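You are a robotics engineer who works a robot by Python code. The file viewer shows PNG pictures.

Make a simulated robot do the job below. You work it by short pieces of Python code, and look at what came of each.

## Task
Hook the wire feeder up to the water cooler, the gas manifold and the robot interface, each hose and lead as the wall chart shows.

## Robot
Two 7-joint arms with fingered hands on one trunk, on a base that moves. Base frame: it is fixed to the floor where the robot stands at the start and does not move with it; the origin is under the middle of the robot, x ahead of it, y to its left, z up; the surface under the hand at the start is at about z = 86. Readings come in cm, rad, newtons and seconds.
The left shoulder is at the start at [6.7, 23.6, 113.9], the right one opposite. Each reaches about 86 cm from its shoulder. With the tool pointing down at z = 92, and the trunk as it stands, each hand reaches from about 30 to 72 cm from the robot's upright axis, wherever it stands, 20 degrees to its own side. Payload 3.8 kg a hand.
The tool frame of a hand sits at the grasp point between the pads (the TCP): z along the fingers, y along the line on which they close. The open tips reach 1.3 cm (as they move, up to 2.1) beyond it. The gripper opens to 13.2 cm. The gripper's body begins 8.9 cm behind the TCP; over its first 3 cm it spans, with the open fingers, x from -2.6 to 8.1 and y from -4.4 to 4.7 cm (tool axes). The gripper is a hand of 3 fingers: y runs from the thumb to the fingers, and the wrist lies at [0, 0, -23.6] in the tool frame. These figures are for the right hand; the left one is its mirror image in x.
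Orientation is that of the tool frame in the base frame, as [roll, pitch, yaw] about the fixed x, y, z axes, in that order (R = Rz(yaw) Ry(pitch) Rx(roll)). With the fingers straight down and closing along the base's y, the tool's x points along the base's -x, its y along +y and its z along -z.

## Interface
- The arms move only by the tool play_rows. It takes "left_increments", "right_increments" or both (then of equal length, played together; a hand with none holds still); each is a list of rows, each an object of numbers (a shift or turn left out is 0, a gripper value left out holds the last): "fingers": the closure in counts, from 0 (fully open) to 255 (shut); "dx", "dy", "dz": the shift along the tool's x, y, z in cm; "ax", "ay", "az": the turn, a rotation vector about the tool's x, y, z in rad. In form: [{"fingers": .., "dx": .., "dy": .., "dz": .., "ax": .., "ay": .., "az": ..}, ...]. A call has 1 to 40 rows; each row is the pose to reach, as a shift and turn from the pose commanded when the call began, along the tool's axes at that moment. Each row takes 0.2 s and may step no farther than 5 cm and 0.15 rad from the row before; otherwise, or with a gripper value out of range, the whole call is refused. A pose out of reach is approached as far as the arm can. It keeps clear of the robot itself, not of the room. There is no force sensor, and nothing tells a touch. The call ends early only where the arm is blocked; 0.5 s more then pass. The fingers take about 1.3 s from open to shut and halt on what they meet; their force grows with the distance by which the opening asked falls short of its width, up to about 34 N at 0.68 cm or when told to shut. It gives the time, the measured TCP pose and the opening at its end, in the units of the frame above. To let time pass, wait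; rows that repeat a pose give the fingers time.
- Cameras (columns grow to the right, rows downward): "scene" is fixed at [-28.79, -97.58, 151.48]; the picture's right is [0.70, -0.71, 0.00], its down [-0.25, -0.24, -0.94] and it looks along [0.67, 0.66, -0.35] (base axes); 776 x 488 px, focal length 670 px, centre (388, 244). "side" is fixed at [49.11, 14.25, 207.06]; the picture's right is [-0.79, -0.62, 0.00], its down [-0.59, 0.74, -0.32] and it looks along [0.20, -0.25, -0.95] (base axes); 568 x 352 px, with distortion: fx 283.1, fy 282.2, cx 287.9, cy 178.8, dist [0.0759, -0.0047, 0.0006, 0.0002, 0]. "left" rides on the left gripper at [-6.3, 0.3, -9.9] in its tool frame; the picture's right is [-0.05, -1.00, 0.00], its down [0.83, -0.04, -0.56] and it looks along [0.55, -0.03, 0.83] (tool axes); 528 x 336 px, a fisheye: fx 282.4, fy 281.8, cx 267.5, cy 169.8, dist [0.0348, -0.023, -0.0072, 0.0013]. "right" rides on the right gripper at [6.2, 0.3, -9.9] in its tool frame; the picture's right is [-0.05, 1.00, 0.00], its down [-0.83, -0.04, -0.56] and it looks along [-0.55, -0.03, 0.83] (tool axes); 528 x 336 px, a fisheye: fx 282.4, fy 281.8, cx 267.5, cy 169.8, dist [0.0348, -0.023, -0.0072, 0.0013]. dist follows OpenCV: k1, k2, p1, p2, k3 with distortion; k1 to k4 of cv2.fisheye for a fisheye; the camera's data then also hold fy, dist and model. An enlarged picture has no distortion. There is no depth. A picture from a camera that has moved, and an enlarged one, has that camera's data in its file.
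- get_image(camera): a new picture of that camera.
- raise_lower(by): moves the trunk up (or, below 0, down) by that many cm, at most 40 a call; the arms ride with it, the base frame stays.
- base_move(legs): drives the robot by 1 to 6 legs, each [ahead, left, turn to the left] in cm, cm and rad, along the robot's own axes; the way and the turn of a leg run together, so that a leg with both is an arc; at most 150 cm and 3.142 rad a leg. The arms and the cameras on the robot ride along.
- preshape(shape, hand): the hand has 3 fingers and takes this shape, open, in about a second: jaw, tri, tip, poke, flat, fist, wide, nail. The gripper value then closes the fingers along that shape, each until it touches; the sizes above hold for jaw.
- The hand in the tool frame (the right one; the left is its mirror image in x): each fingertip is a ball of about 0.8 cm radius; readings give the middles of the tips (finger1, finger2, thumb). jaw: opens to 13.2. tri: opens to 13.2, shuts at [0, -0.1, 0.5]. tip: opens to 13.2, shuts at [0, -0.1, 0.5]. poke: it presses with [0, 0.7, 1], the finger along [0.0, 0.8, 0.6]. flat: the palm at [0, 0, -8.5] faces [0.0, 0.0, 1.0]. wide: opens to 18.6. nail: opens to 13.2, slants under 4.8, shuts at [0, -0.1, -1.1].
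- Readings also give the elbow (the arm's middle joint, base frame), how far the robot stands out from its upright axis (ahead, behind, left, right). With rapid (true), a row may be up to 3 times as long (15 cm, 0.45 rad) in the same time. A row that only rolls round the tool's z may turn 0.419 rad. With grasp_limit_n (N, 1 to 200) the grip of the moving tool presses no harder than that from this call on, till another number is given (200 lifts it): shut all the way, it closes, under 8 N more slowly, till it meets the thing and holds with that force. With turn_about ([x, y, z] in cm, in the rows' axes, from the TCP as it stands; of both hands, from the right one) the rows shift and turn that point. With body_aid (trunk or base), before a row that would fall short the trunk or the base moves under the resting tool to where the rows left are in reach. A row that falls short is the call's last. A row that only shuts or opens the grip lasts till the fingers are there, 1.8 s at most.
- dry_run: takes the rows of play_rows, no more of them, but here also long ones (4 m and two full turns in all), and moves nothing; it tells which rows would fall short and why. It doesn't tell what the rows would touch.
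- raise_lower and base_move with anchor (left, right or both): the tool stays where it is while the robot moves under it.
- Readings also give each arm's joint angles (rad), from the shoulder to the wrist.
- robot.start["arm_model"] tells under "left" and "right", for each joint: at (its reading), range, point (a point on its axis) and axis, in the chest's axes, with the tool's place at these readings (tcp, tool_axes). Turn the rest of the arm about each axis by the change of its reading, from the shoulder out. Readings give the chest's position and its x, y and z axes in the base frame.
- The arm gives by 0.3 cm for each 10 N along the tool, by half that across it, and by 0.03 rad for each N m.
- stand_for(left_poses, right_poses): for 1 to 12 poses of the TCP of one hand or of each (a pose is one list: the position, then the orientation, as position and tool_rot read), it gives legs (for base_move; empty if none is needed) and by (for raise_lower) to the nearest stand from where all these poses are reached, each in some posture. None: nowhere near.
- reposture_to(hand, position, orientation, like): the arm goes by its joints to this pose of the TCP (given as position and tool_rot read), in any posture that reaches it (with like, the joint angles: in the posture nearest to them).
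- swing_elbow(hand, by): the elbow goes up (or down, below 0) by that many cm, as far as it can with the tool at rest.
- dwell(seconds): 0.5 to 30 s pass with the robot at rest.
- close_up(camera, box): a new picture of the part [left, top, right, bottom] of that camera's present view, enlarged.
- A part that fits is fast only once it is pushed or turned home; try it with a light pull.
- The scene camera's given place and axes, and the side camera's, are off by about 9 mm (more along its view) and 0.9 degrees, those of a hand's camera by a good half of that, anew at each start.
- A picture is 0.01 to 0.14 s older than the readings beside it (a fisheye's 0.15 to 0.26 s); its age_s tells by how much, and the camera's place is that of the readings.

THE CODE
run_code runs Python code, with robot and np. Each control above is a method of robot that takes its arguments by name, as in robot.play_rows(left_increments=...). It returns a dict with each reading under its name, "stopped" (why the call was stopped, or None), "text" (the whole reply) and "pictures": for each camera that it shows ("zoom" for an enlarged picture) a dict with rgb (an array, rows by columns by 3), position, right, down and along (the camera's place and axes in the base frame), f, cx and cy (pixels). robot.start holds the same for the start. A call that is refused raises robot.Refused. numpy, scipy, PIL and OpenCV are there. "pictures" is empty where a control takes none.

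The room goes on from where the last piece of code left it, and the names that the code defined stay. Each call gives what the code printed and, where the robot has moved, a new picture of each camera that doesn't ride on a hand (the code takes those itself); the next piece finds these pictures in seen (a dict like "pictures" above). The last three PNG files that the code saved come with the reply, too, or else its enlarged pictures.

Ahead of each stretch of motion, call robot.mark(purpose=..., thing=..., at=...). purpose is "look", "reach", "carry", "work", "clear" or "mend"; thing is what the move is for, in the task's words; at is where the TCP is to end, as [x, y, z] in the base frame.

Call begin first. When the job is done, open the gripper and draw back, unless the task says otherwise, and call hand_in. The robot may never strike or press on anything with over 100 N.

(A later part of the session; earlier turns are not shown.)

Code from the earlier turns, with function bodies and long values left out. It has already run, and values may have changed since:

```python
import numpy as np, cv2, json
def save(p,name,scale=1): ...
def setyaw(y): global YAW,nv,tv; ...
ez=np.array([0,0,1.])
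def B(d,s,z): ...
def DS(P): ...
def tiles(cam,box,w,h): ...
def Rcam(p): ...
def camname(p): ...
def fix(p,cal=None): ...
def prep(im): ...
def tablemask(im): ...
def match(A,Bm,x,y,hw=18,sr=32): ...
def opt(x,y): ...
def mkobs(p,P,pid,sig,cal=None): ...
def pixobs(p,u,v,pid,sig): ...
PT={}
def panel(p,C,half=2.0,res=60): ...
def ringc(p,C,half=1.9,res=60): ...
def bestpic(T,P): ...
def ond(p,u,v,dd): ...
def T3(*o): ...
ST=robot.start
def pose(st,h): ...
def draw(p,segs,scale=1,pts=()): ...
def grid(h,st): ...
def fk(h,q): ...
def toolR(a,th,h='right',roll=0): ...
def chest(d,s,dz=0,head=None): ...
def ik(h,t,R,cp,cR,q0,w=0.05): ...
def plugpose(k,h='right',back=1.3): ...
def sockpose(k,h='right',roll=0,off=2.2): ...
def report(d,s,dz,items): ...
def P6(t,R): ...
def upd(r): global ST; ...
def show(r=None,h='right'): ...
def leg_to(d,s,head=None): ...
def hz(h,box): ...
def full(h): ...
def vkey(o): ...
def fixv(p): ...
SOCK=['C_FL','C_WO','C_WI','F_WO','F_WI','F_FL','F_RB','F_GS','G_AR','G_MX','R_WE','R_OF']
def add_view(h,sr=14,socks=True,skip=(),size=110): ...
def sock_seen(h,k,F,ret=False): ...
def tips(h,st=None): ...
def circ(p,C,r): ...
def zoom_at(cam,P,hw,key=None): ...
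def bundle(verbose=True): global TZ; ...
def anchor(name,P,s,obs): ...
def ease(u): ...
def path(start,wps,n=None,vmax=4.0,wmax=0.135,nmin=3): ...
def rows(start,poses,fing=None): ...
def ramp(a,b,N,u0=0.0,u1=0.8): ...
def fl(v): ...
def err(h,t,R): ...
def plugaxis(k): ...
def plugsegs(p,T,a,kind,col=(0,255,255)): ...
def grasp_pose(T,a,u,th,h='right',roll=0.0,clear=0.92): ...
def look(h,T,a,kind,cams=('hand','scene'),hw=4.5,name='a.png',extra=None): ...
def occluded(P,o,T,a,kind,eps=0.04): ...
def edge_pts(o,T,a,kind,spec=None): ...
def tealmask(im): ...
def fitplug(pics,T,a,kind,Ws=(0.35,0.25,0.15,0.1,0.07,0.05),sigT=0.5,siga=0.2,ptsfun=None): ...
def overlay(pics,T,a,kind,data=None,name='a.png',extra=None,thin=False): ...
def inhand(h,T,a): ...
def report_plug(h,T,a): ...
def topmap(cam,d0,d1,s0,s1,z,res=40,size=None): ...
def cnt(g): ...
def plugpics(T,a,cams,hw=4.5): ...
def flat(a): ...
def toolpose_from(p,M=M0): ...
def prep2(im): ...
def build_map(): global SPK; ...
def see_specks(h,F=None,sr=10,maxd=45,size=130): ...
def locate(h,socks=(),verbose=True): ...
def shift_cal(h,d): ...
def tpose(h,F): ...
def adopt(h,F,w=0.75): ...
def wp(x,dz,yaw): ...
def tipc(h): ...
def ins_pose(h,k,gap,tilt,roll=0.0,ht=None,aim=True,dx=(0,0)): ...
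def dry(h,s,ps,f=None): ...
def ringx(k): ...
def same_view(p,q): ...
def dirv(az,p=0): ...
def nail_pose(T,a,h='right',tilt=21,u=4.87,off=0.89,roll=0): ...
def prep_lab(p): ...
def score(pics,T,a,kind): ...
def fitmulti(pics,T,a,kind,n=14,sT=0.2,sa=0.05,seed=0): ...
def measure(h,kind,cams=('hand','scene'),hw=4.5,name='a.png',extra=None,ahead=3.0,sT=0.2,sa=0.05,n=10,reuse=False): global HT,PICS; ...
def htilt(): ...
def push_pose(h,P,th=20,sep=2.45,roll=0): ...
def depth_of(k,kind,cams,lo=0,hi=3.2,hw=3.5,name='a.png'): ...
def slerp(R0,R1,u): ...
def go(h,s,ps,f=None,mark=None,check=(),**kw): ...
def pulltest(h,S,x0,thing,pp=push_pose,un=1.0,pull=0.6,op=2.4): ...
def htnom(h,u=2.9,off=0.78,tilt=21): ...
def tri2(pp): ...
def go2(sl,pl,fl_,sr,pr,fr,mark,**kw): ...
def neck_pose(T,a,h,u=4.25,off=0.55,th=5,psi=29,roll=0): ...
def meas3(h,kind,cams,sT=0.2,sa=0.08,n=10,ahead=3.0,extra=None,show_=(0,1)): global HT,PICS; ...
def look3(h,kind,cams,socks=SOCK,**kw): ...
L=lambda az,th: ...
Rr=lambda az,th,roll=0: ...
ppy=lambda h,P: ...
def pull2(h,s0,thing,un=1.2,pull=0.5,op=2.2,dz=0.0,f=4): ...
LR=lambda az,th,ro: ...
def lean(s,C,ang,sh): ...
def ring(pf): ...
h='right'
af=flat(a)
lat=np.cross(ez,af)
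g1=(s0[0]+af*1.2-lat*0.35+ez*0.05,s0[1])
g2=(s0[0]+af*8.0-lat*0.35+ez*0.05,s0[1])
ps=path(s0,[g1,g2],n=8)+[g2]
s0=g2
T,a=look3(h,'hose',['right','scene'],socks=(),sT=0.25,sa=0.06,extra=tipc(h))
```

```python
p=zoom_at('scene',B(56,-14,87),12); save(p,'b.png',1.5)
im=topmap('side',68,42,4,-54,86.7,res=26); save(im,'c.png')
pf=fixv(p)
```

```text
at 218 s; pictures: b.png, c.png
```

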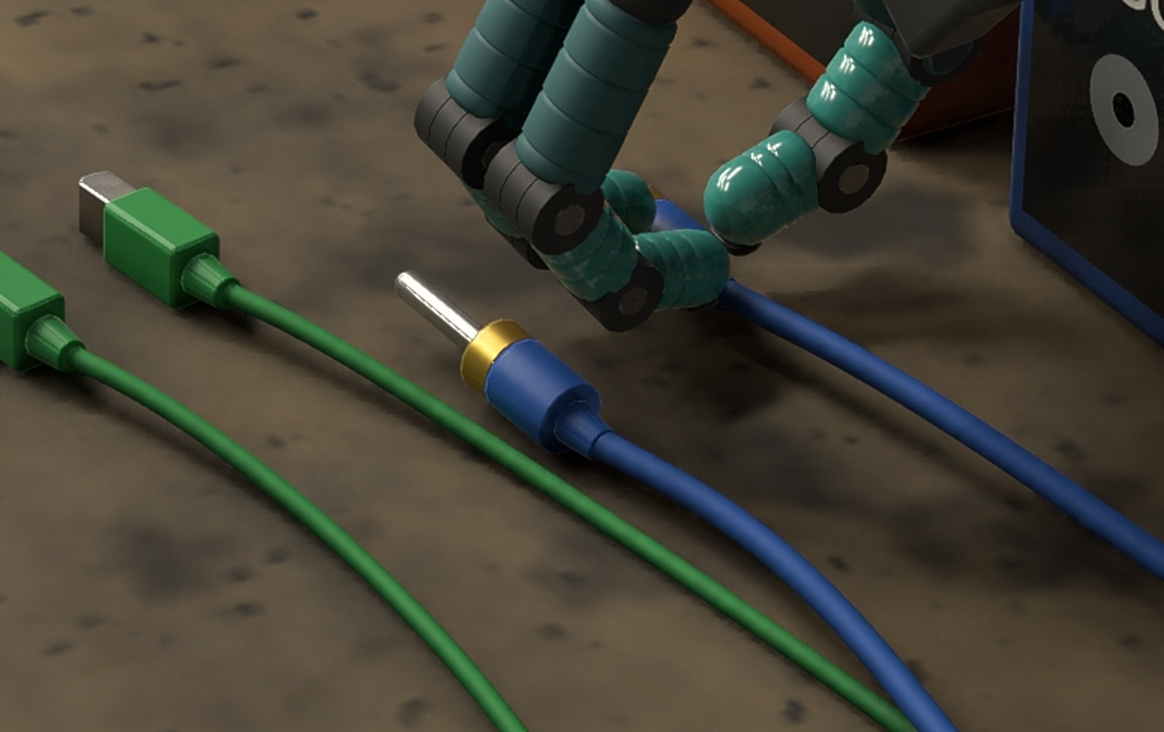

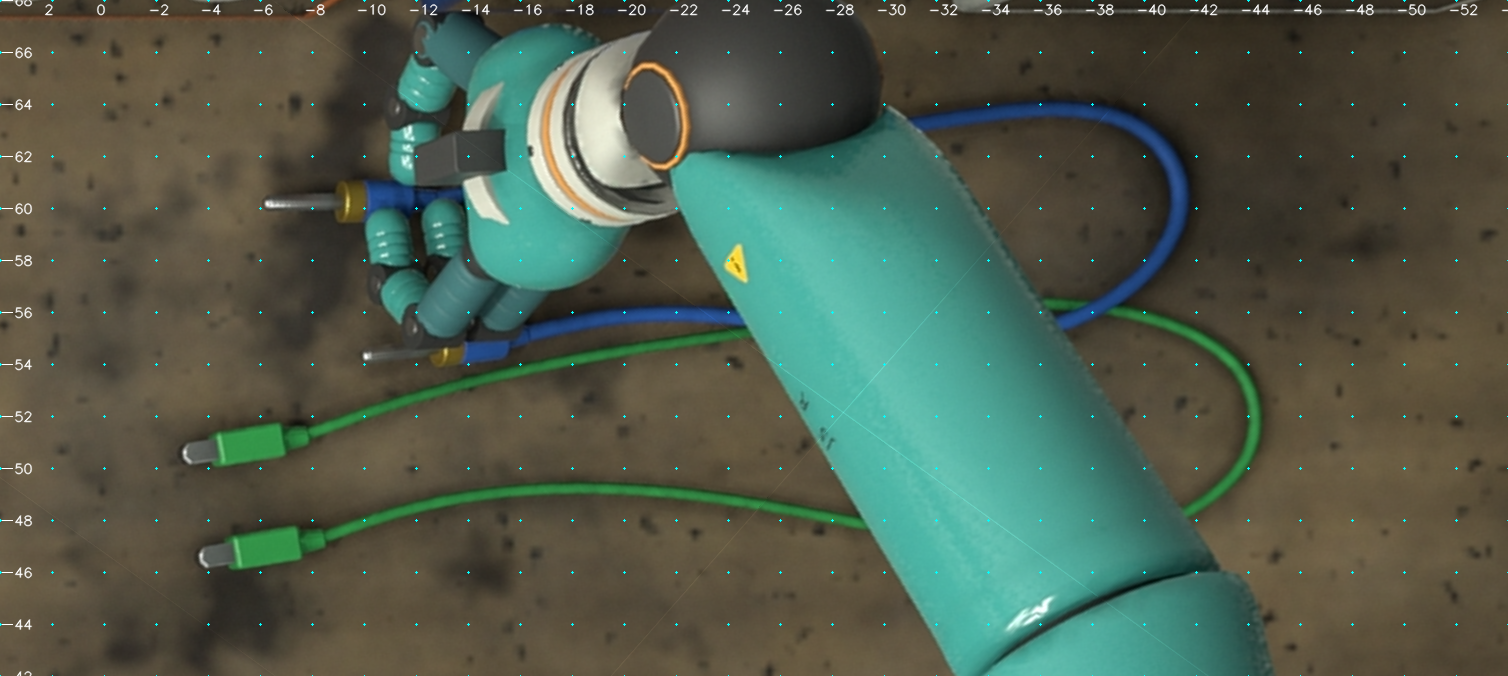

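```python
h='right'
t,R=pose(ST,h); corr=s0[0]-t
af=dirv(91,0); Tn=B(60.27,-6.2,86.78)
g=nail_pose(Tn,af,h,6.5,5.1,0.27); g=(g[0]+corr,g[1]); print(DS(g[0]-s0[0]).round(2))
r=go(h,s0,[s0]+path(s0,[g],n=3)+[g],[cnt(2.1)]*5,mark=('reach','blue hose: deep grip on the plug'),grasp_limit_n=25)
r=go(h,g,[g],[255],grasp_limit_n=7); s0=g
```

```text
[ 0.13  0.21 -0.86]
t=219.5 right stopped: None DS [ 60.37 -10.97  85.9 ] gap 2.02 q [ 2.07  1.4  -2.13  1.51 -1.04  1.03  0.25] elbow [ 34. -20. 123.] tips [[1.23, 1.77, -1.08], [-1.2, 1.94, -1.11], [-0.02, -2.02, -1.19]]
([-0.13, 0.23, -0.06], [0.0024, 0.0066, 0.0032])
t=220.6 right stopped: None DS [ 60.35 -10.98  85.87] gap 1.04 q [ 2.07  1.4  -2.13  1.51 -1.04  1.03  0.25] elbow [ 34. -20. 123.] tips [[1.16, 1.1, -1.12], [-1.2, 1.3, -1.11], [-0.04, -1.52, -1.24]]
([-0.15, 0.21, -0.09], [0.0044, 0.0066, 0.0032])
at 221 s; pictures: scene, side
```

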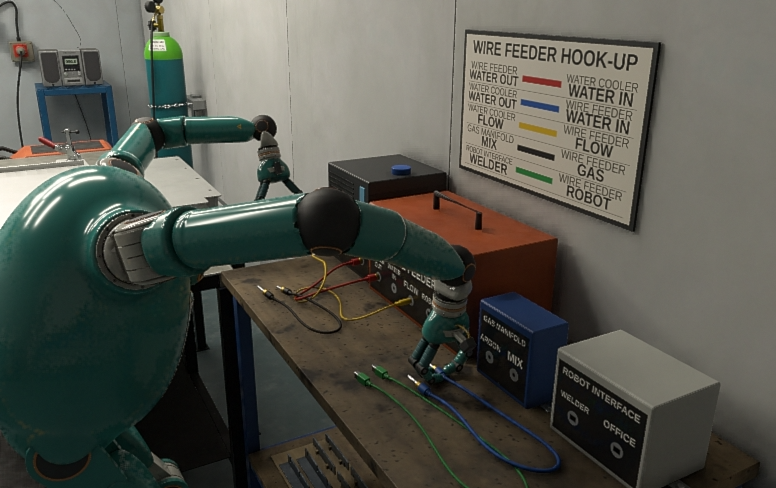

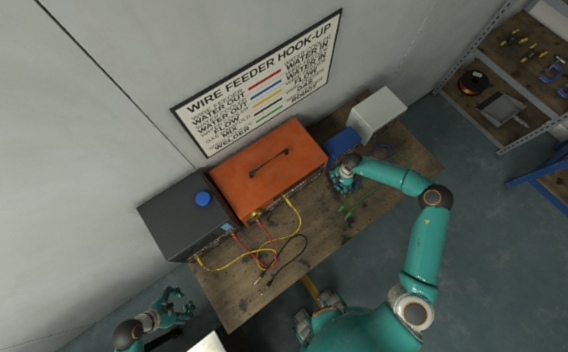

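```python
HT=inhand(h,Tn,af); T,a=look3(h,'hose',['right','scene','side'],socks=(),sT=0.15,sa=0.04,extra=tipc(h))
```

```text
picture - reading [-0.08 -0.07  0.13] [ 0.0008 -0.0009  0.0012]
scores [255, 253, 253, 252, 252, 252] spread [0.0, 0.03, 0.03, 0.1, 0.1, 0.11]
tip [60.38 -6.24 86.9 ] az 90.2 pitch 1.5 | in hand [-4.87 -0.18 -0.37] tilt 5.3 yaw -0.9
   finger u 6.10 lateral 1.18 above 0.19   finger u 3.75 lateral 1.42 above 0.40   finger u 4.87 lateral -1.42 above 0.42
at 221 s; pictures: a.png
```

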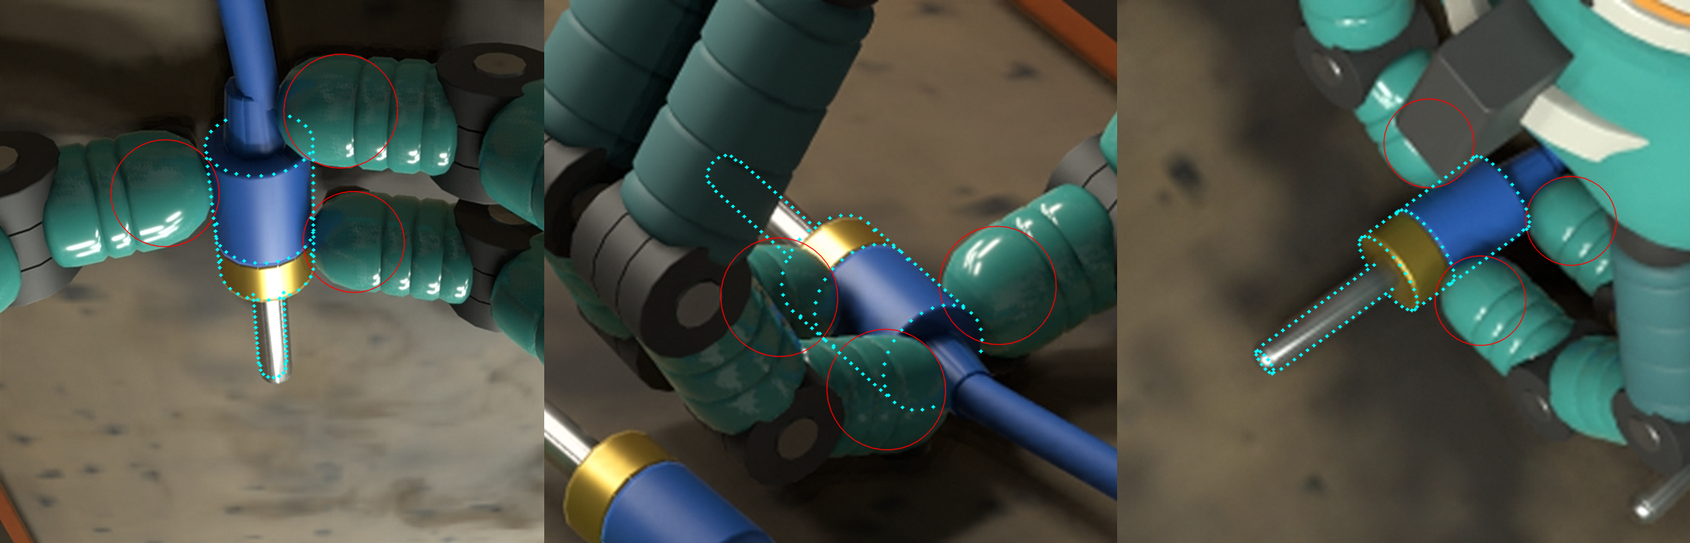

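```python
h='right'
pre=ins_pose(h,'F_WI',1.3,htilt(),0.0)
print(DS(pre[0]).round(2))
w=[(s0[0]+ez*1.0+tv*1.5,s0[1]),(B(58.5,-2,89),Rr(88,6.5)),(B(55.5,8,91.5),Rr(70,6)),(B(55.5,16,91.6),Rr(32,5.5)),(pre[0]-nv*2+ez*0.3,Rr(4,5.3)),pre]
ps=path(s0,w,vmax=3.0,wmax=0.12)+[pre]*2; print(len(ps))
chk=[ins_pose(h,'F_WI',-3.6,np.radians(10),0.0)]
r=go(h,s0,ps,mark=('carry','blue hose: plug to feeder WATER IN'),check=chk)
if r: s0=pre
```

```text
[61.2  19.28 90.16]
25
t=225.7 right stopped: None DS [60.95 19.49 90.29] gap 0.95 q [ 2.42  0.75 -2.21  1.66 -1.04  0.88  2.6 ] elbow [ 43.  -0. 130.] tips [[1.12, 1.03, -1.11], [-1.2, 1.3, -1.11], [0.0, -1.38, -1.32]]
([-0.25, 0.21, 0.13], [0.0045, 0.0026, 0.0065])
at 226 s; pictures: scene, side
```

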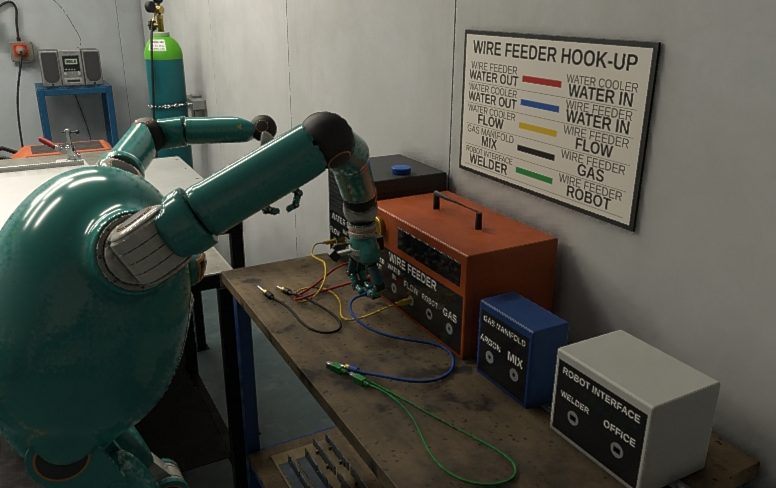

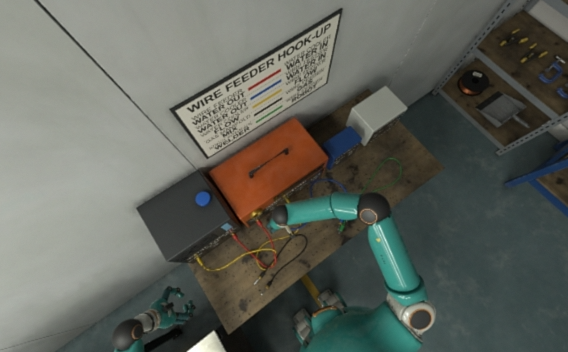

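```python
T,a=look3(h,'hose',['right','left','scene'],sT=0.2,sa=0.05,extra=ringx('F_WI'))
print('to socket',DS(PT['F_WI']-T).round(2))
```

```text
picture - reading [ 0.   -0.03 -0.08] [ 0.0019 -0.0006  0.0015]
scores [191, 189, 189, 187, 187, 181] spread [0.0, 0.08, 0.06, 0.04, 0.12, 0.14]
tip [65.91 19.36 91.35] az 0.1 pitch 5.2 | in hand [-5.03 -0.21 -0.68] tilt -0.0 yaw -1.2
   finger u 6.17 lateral 1.11 above 0.44   finger u 3.86 lateral 1.43 above 0.44   finger u 5.00 lateral -1.28 above 0.65
to socket [ 1.42 -0.19 -0.38]
at 226 s; pictures: a.png
```

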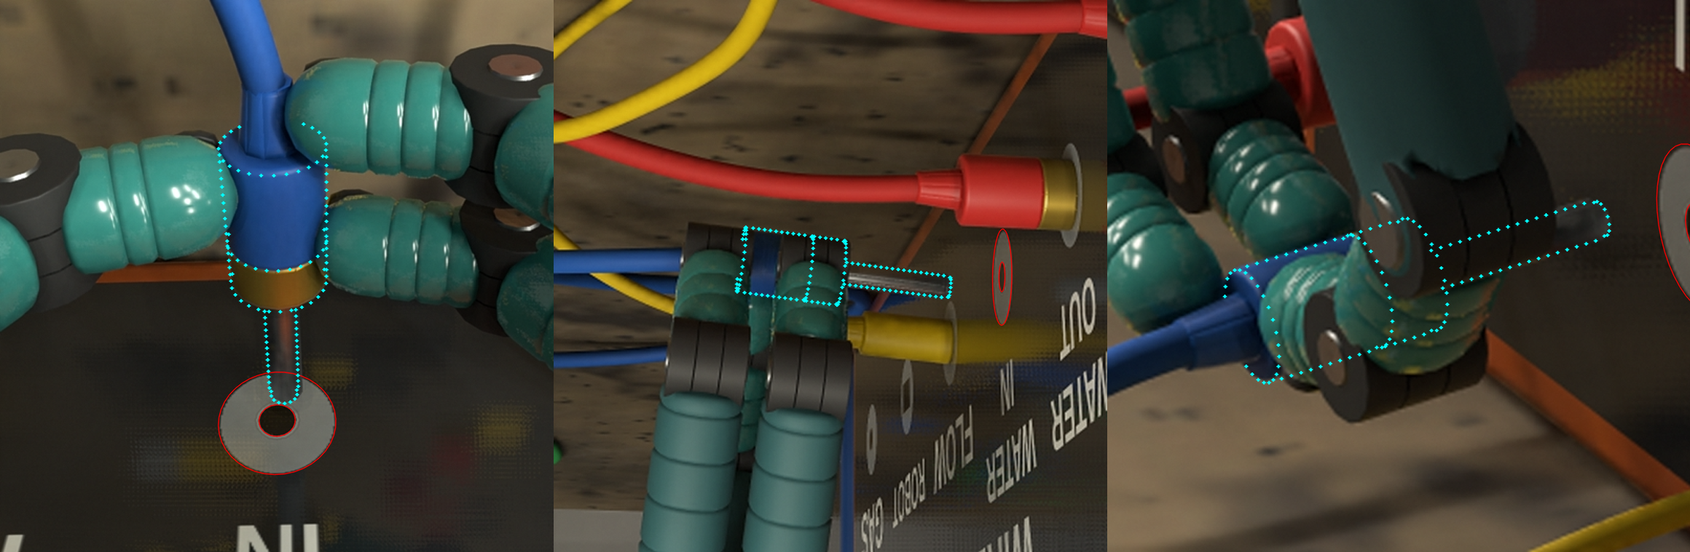

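```python
h='right'
def corr_of(h,s):
    t,R=pose(ST,h); return s[0]-t, s[1]@R.T
def cmd(g,c): return (g[0]+c[0],c[1]@g[1])
c=corr_of(h,s0); RO=np.radians(6)
g=cmd(ins_pose(h,'F_WI',0.3,htilt()+np.radians(1.5),RO),c)
ps=path(s0,[g],n=4)+[g]*2
r=go(h,s0,ps,mark=('carry','blue hose: plug into feeder WATER IN',g[0]+nv*1.5)); s0=g
```

```text
t=227.0 right stopped: None DS [61.98 19.26 90.08] gap 0.95 q [ 2.33  0.81 -2.14  1.58 -0.95  0.91  2.45] elbow [ 44.  -2. 128.] tips [[1.12, 1.03, -1.11], [-1.2, 1.3, -1.11], [0.0, -1.38, -1.32]]
([-0.28, 0.09, -0.03], [0.0044, 0.0012, 0.0025])
at 227 s; pictures: scene, side
```

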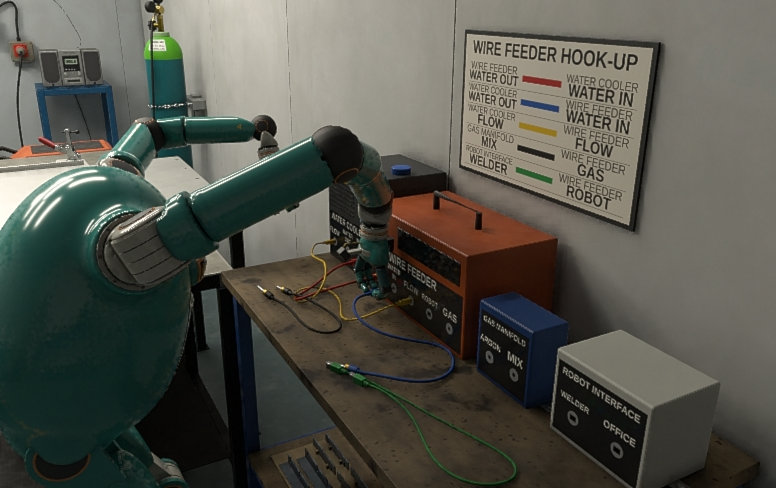

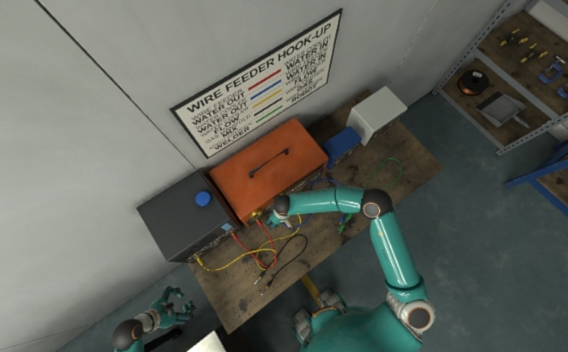

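```python
T,a=look3(h,'hose',['right','left','scene'],sT=0.12,sa=0.04,extra=ringx('F_WI'))
print('to socket',DS(PT['F_WI']-T).round(2))
```

```text
picture - reading [0.05 0.12 0.09] [-0.0004 -0.0006  0.0014]
scores [191, 186, 186, 186, 184, 184] spread [0.0, 0.06, 0.04, 0.04, 0.03, 0.04]
tip [66.98 19.17 90.97] az -0.0 pitch 0.5 | in hand [-4.98 -0.18 -0.7 ] tilt 1.0 yaw -1.0
   finger u 6.13 lateral 1.10 above 0.30   finger u 3.81 lateral 1.41 above 0.34   finger u 4.97 lateral -1.29 above 0.53
to socket [0.34 0.   0.01]
at 227 s; pictures: a.png
```

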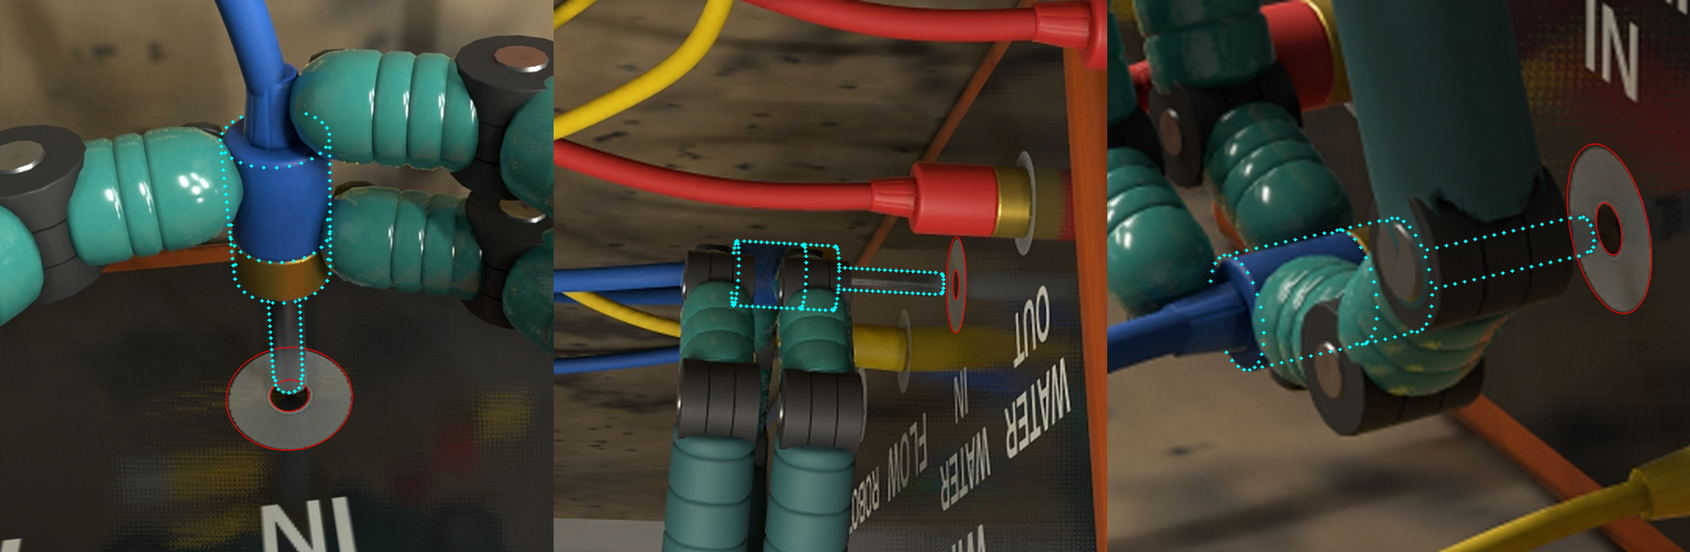

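```python
h='right'
ps=[(s0[0]+nv*x,s0[1]) for x in (0.25,0.55,0.9,1.25,1.55,1.65,1.65)]
r=go(h,s0,ps,mark=('work','blue hose: plug into feeder WATER IN')); s0=ps[-1]
```

```text
t=228.5 right stopped: None DS [63.39 19.43 90.04] gap 0.95 q [ 2.3   0.78 -2.12  1.5  -0.93  0.94  2.41] elbow [ 44.  -2. 127.] tips [[1.12, 1.03, -1.11], [-1.2, 1.3, -1.11], [0.0, -1.38, -1.32]]
([-0.52, 0.26, -0.07], [0.0044, 0.0032, 0.0025])
at 229 s; pictures: scene, side
```

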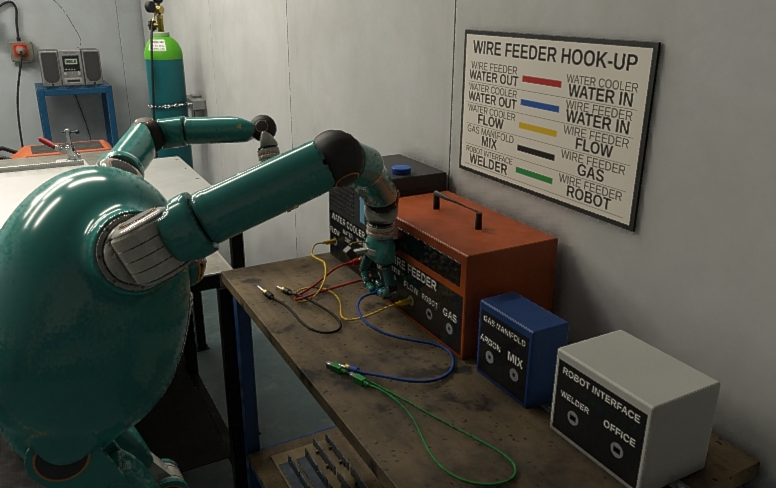

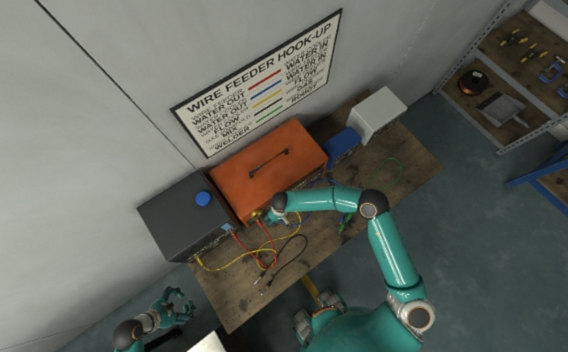

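```python
T,a=look3(h,'hose',['right','left','scene'],sT=0.2,sa=0.04,extra=ringx('F_WI'))
print('to socket',DS(PT['F_WI']-T).round(2),err(h,*s0))
```

```text
picture - reading [ 0.08 -0.    0.08] [-0.0022 -0.0025  0.0015]
scores [168, 168, 168, 167, 167, 166] spread [0.0, 0.01, 0.01, 0.03, 0.02, 0.01]
tip [68.32 19.22 90.93] az -0.2 pitch 0.8 | in hand [-4.89 -0.2  -0.72] tilt 0.6 yaw -1.1
   finger u 6.03 lateral 1.12 above 0.32   finger u 3.72 lateral 1.44 above 0.35   finger u 4.87 lateral -1.26 above 0.54
to socket [-0.99 -0.05  0.05] ([-0.46, 0.25, -0.01], [0.0044, 0.0032, 0.0025])
at 229 s; pictures: a.png
```

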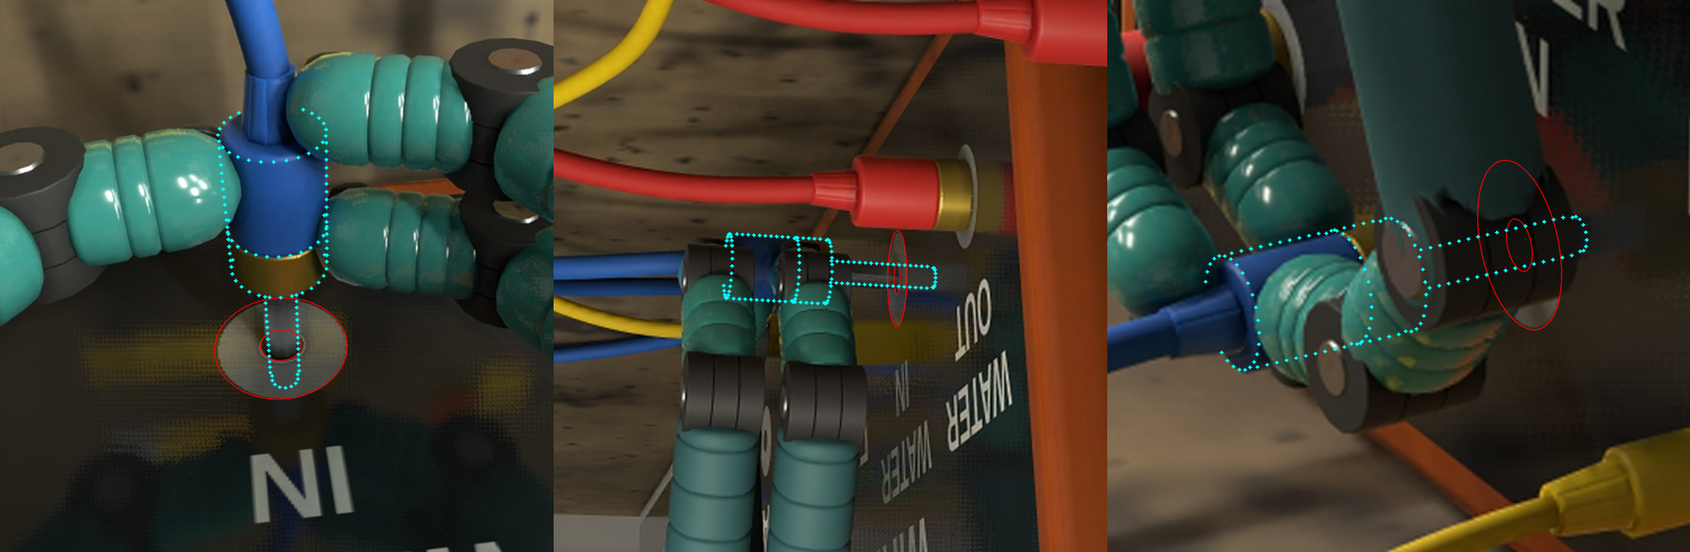

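```python
h='right'; S=PT['F_WI']; cc=B(0.2,-0.2,0.02)
def pp(h,P): t,R=push_pose(h,P); return t+cc,R
s1=(s0[0]-nv*0.22,s0[1])
g=pp(h,S+nv*(1.0-6.6))
ps=[s1,s1]+path(s1,[g],n=6)+[g]
r=go(h,s0,ps,[None,cnt(2.4)]+[cnt(2.4)]*7,mark=('reach','blue plug: fingertips behind it'),check=[pp(h,S-nv*2.3)],grasp_limit_n=25)
if r: s0=g
```

```text
t=231.2 right stopped: None DS [61.55 18.94 89.89] gap 2.46 q [ 2.42  0.77 -2.24  1.88 -1.55  0.73  2.58] elbow [ 42.  -1. 132.] tips [[1.18, 1.98, -1.12], [-1.21, 2.09, -1.14], [0.06, -2.11, -1.24]]
([-0.25, 0.23, 0.14], [0.0035, 0.003, 0.0053])
at 231 s; pictures: scene, side
```

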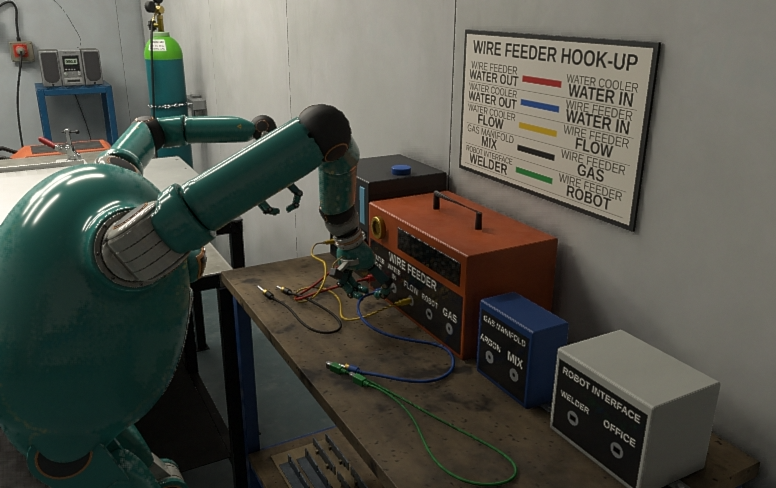

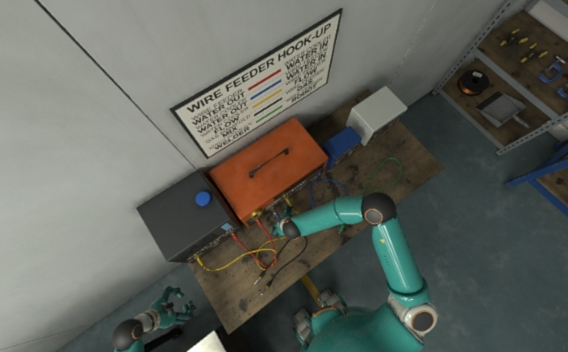

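```python
HT=inhand(h,T,a); T,a=look3(h,'hose',['right','left','scene'],sT=0.15,sa=0.05,extra=tipc(h))
print('to socket',DS(PT['F_WI']-T).round(2),err(h,*s0),[DS(x).round(2) for x in tips(h)])
```

```text
picture - reading [-0.04  0.07 -0.14] [ 0.0031 -0.003  -0.0044]
scores [240, 240, 239, 238, 238, 237] spread [0.0, 0.08, 0.09, 0.02, 0.04, 0.09]
tip [68.33 19.28 90.96] az 1.7 pitch 1.3 | in hand [-6.06 -3.11  1.21] tilt 20.8 yaw -26.3
   finger u 9.06 lateral 1.07 above -0.56   finger u 7.11 lateral 2.05 above 0.08   finger u 6.35 lateral -1.82 above 0.43
to socket [-1.   -0.1   0.02] ([-0.28, 0.28, 0.04], [0.0035, 0.003, 0.0053]) [array([59.25, 20.13, 90.17]), array([61.15, 21.4 , 90.88]), array([62.03, 17.12, 91.28])]
at 231 s; pictures: a.png
```

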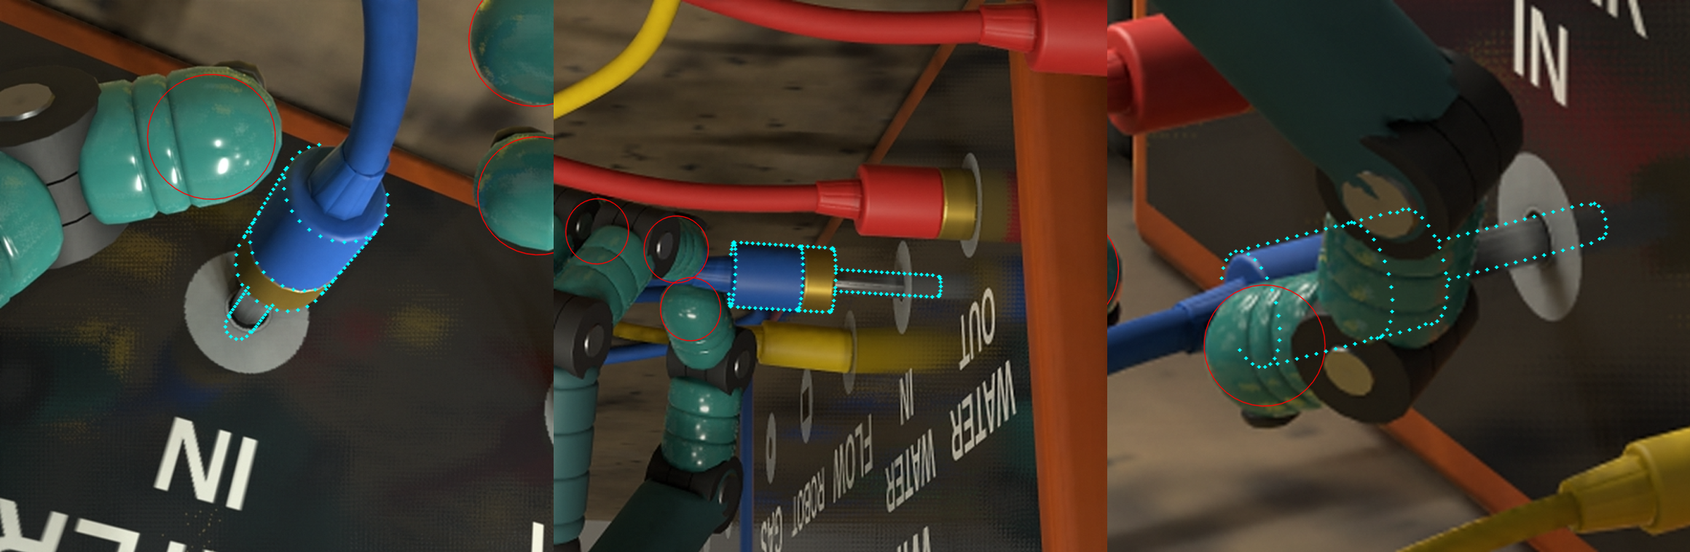

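```python
h='right'; cc=B(0.2,-0.28,-0.06)
g=pp(h,S+nv*(1.0-6.6))
ps=[g,g]+[pp(h,S+nv*x) for x in (-5.2,-4.7,-4.2,-3.7,-3.2,-2.8,-2.5,-2.35,-2.35,-2.35)]
r=go(h,s0,ps,[cnt(0.5)]*len(ps),mark=('work','blue hose: push plug home in feeder WATER IN'),grasp_limit_n=25); s0=ps[-1]
```

```text
t=233.9 right stopped: None DS [64.2  18.82 89.69] gap 0.46 q [ 2.35  0.79 -2.16  1.77 -1.52  0.79  2.46] elbow [ 43.  -2. 129.] tips [[1.18, 0.96, -1.0], [-1.13, 0.96, -1.16], [-0.01, -0.96, -1.45]]
([-0.86, 0.2, 0.02], [0.003, 0.0039, 0.0053])
at 234 s; pictures: scene, side
```

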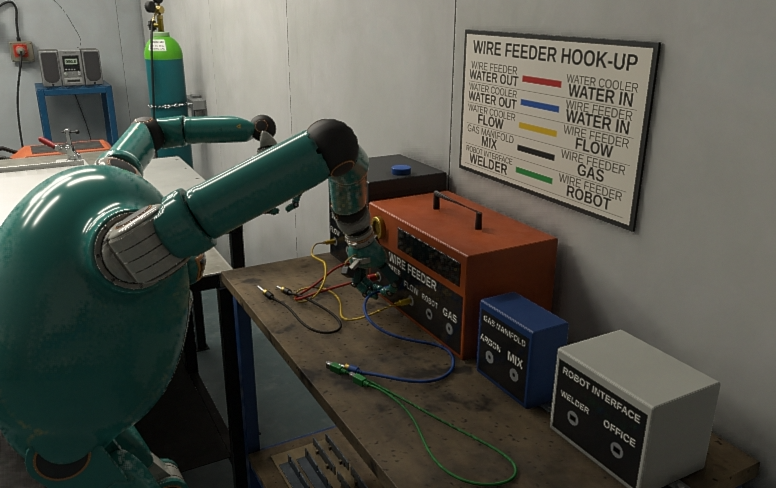

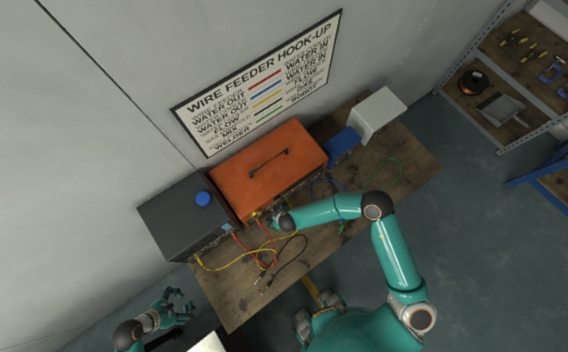

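```python
F=locate('right',socks=SOCK); adopt('right',F); locate('left')
x=depth_of('F_WI','hose',['right','left'],lo=1.5,hi=3.2); print(err(h,*s0),[DS(x).round(2) for x in tips(h)])
```

```text
located right specks 18 socks 1 inliers 19 med 0.57 corr [-0.0978, -0.0223, 0.0512, -0.0033, -0.0001, -0.001]
picture - reading [-0.02  0.06  0.03] [-0.0016 -0.0051  0.0031]
located left specks 50 socks 0 inliers 49 med 0.45 corr [-0.1248, -0.1675, -0.1276, 0.0001, 0.0005, 0.0002]
right depth 2.80 score 49
left depth 2.80 score 81
depth 2.80 of 2.87
([-0.87, 0.24, 0.04], [0.003, 0.0039, 0.0053]) [array([62.43, 19.12, 90.15]), array([64.27, 20.26, 90.98]), array([64.15, 18.03, 91.24])]
at 234 s; pictures: a.png
```

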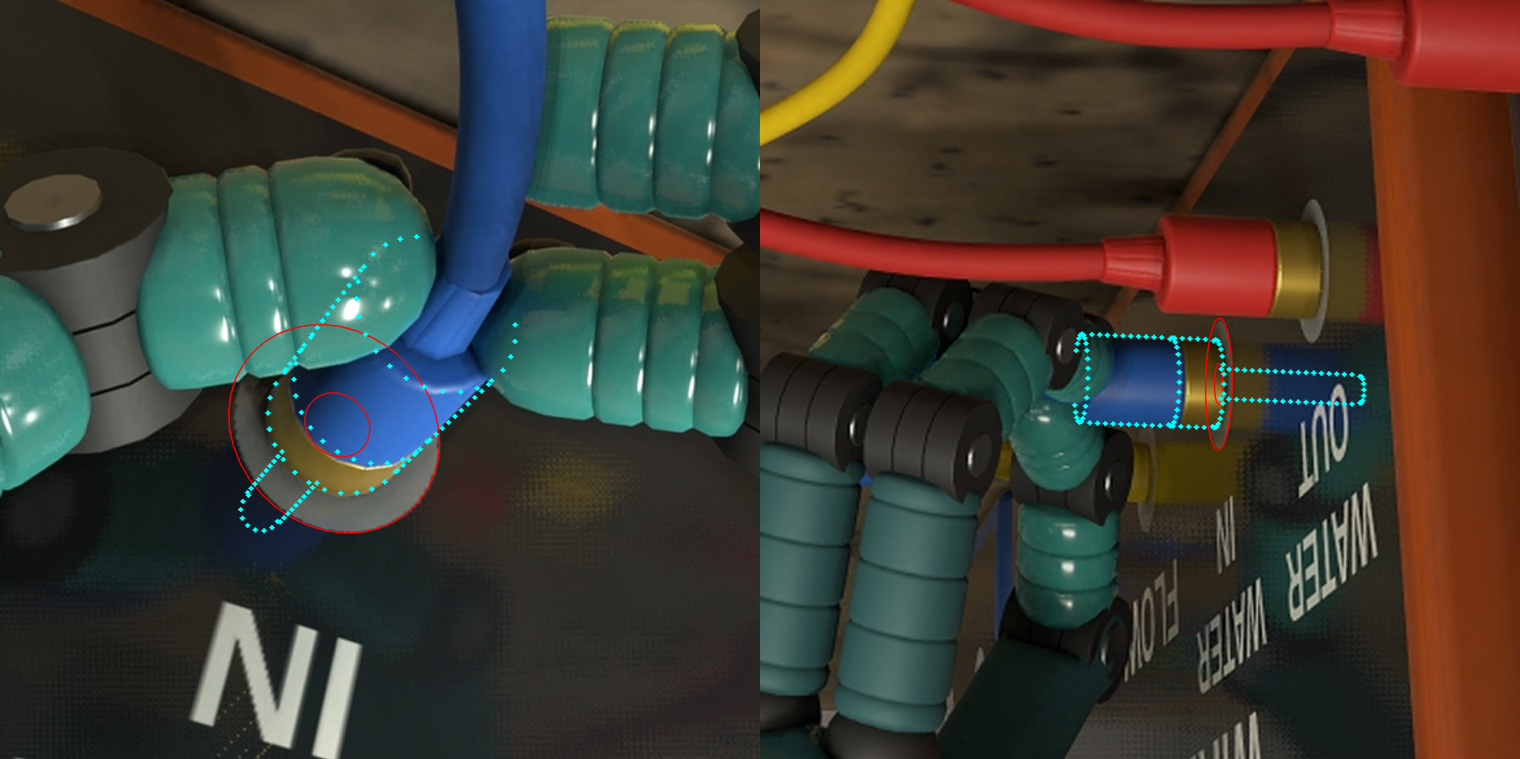

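```python
ps=[pp(h,S+nv*x) for x in (-2.15,-2.15,-2.15)]
r=go(h,s0,ps)
pulltest(h,S,-2.15,'blue hose in feeder WATER IN',pp=pp,un=0.95,pull=0.6,op=2.6)
s0=pp(h,S+nv*(-2.15-0.95-0.6))
```

```text
t=234.6 right stopped: None DS [64.24 18.81 89.68] gap 0.51 q [ 2.35  0.79 -2.15  1.77 -1.52  0.8   2.46] elbow [ 43.  -2. 129.] tips [[1.19, 1.11, -1.08], [-1.19, 0.99, -0.93], [-0.01, -0.96, -1.45]]
([-1.01, 0.18, 0.01], [0.0038, 0.0044, 0.0056])
t=236.1 right stopped: None DS [63.7  19.1  89.65] gap 0.19 q [ 2.36  0.8  -2.16  1.8  -1.54  0.8   2.5 ] elbow [ 43.  -2. 129.] tips [[1.18, 0.85, -1.12], [-1.15, 0.83, -1.08], [-0.01, -1.09, -1.3]]
([-0.0, 0.47, -0.02], [0.0035, 0.003, 0.0053])
t=237.3 right stopped: None DS [63.6  18.83 89.83] gap 2.52 q [ 2.37  0.8  -2.16  1.81 -1.54  0.79  2.5 ] elbow [ 43.  -2. 130.] tips [[1.15, 2.12, -1.08], [-1.19, 2.12, -1.01], [-0.05, -2.22, -1.15]]
([-0.1, 0.2, 0.16], [0.0044, 0.0035, 0.0056])
at 237 s; pictures: scene, side
```

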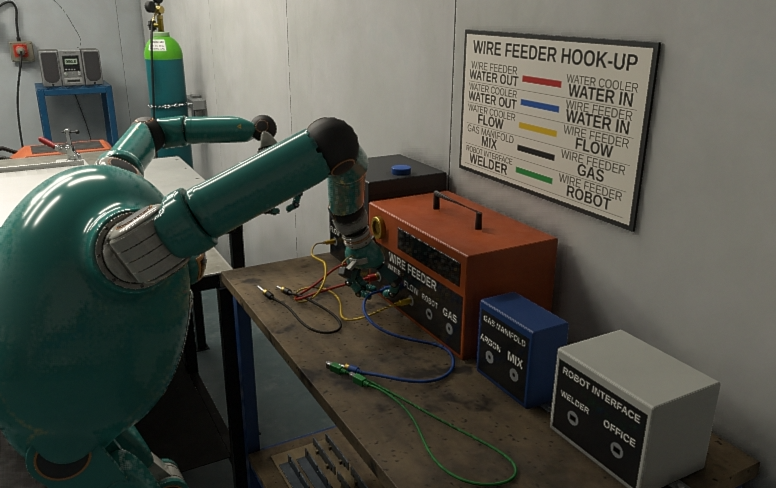

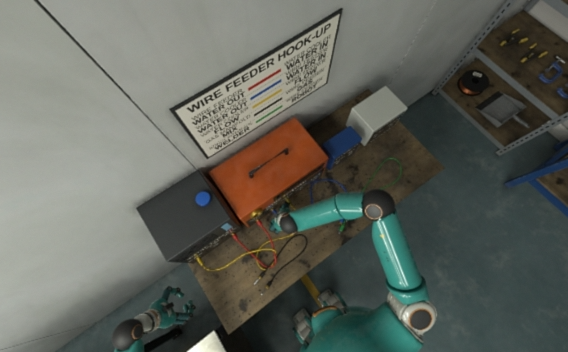

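```python
F=locate('right',socks=SOCK); adopt('right',F); locate('left')
x=depth_of('F_WI','hose',['right','left'],lo=2.3,hi=3.2)
p=zoom_at('scene',B(50,-4,87),12); save(p,'b.png',1.7)
im=topmap('side',68,38,22,-50,86.7,res=22); save(im,'c.png')
```

```text
located right specks 17 socks 0 inliers 16 med 0.81 corr [-0.0989, 0.2014, -0.0297, -0.0032, -0.0018, -0.0002]
picture - reading [-0.09 -0.   -0.1 ] [-0.0036 -0.0049 -0.0004]
located left specks 49 socks 0 inliers 49 med 0.42 corr [-0.0696, -0.0703, 0.0043, 0.0004, 0.0023, 0.001]
right depth 2.78 score 70
left depth 2.82 score 101
depth 2.82 of 2.87
at 237 s; pictures: a.png, b.png, c.png
```

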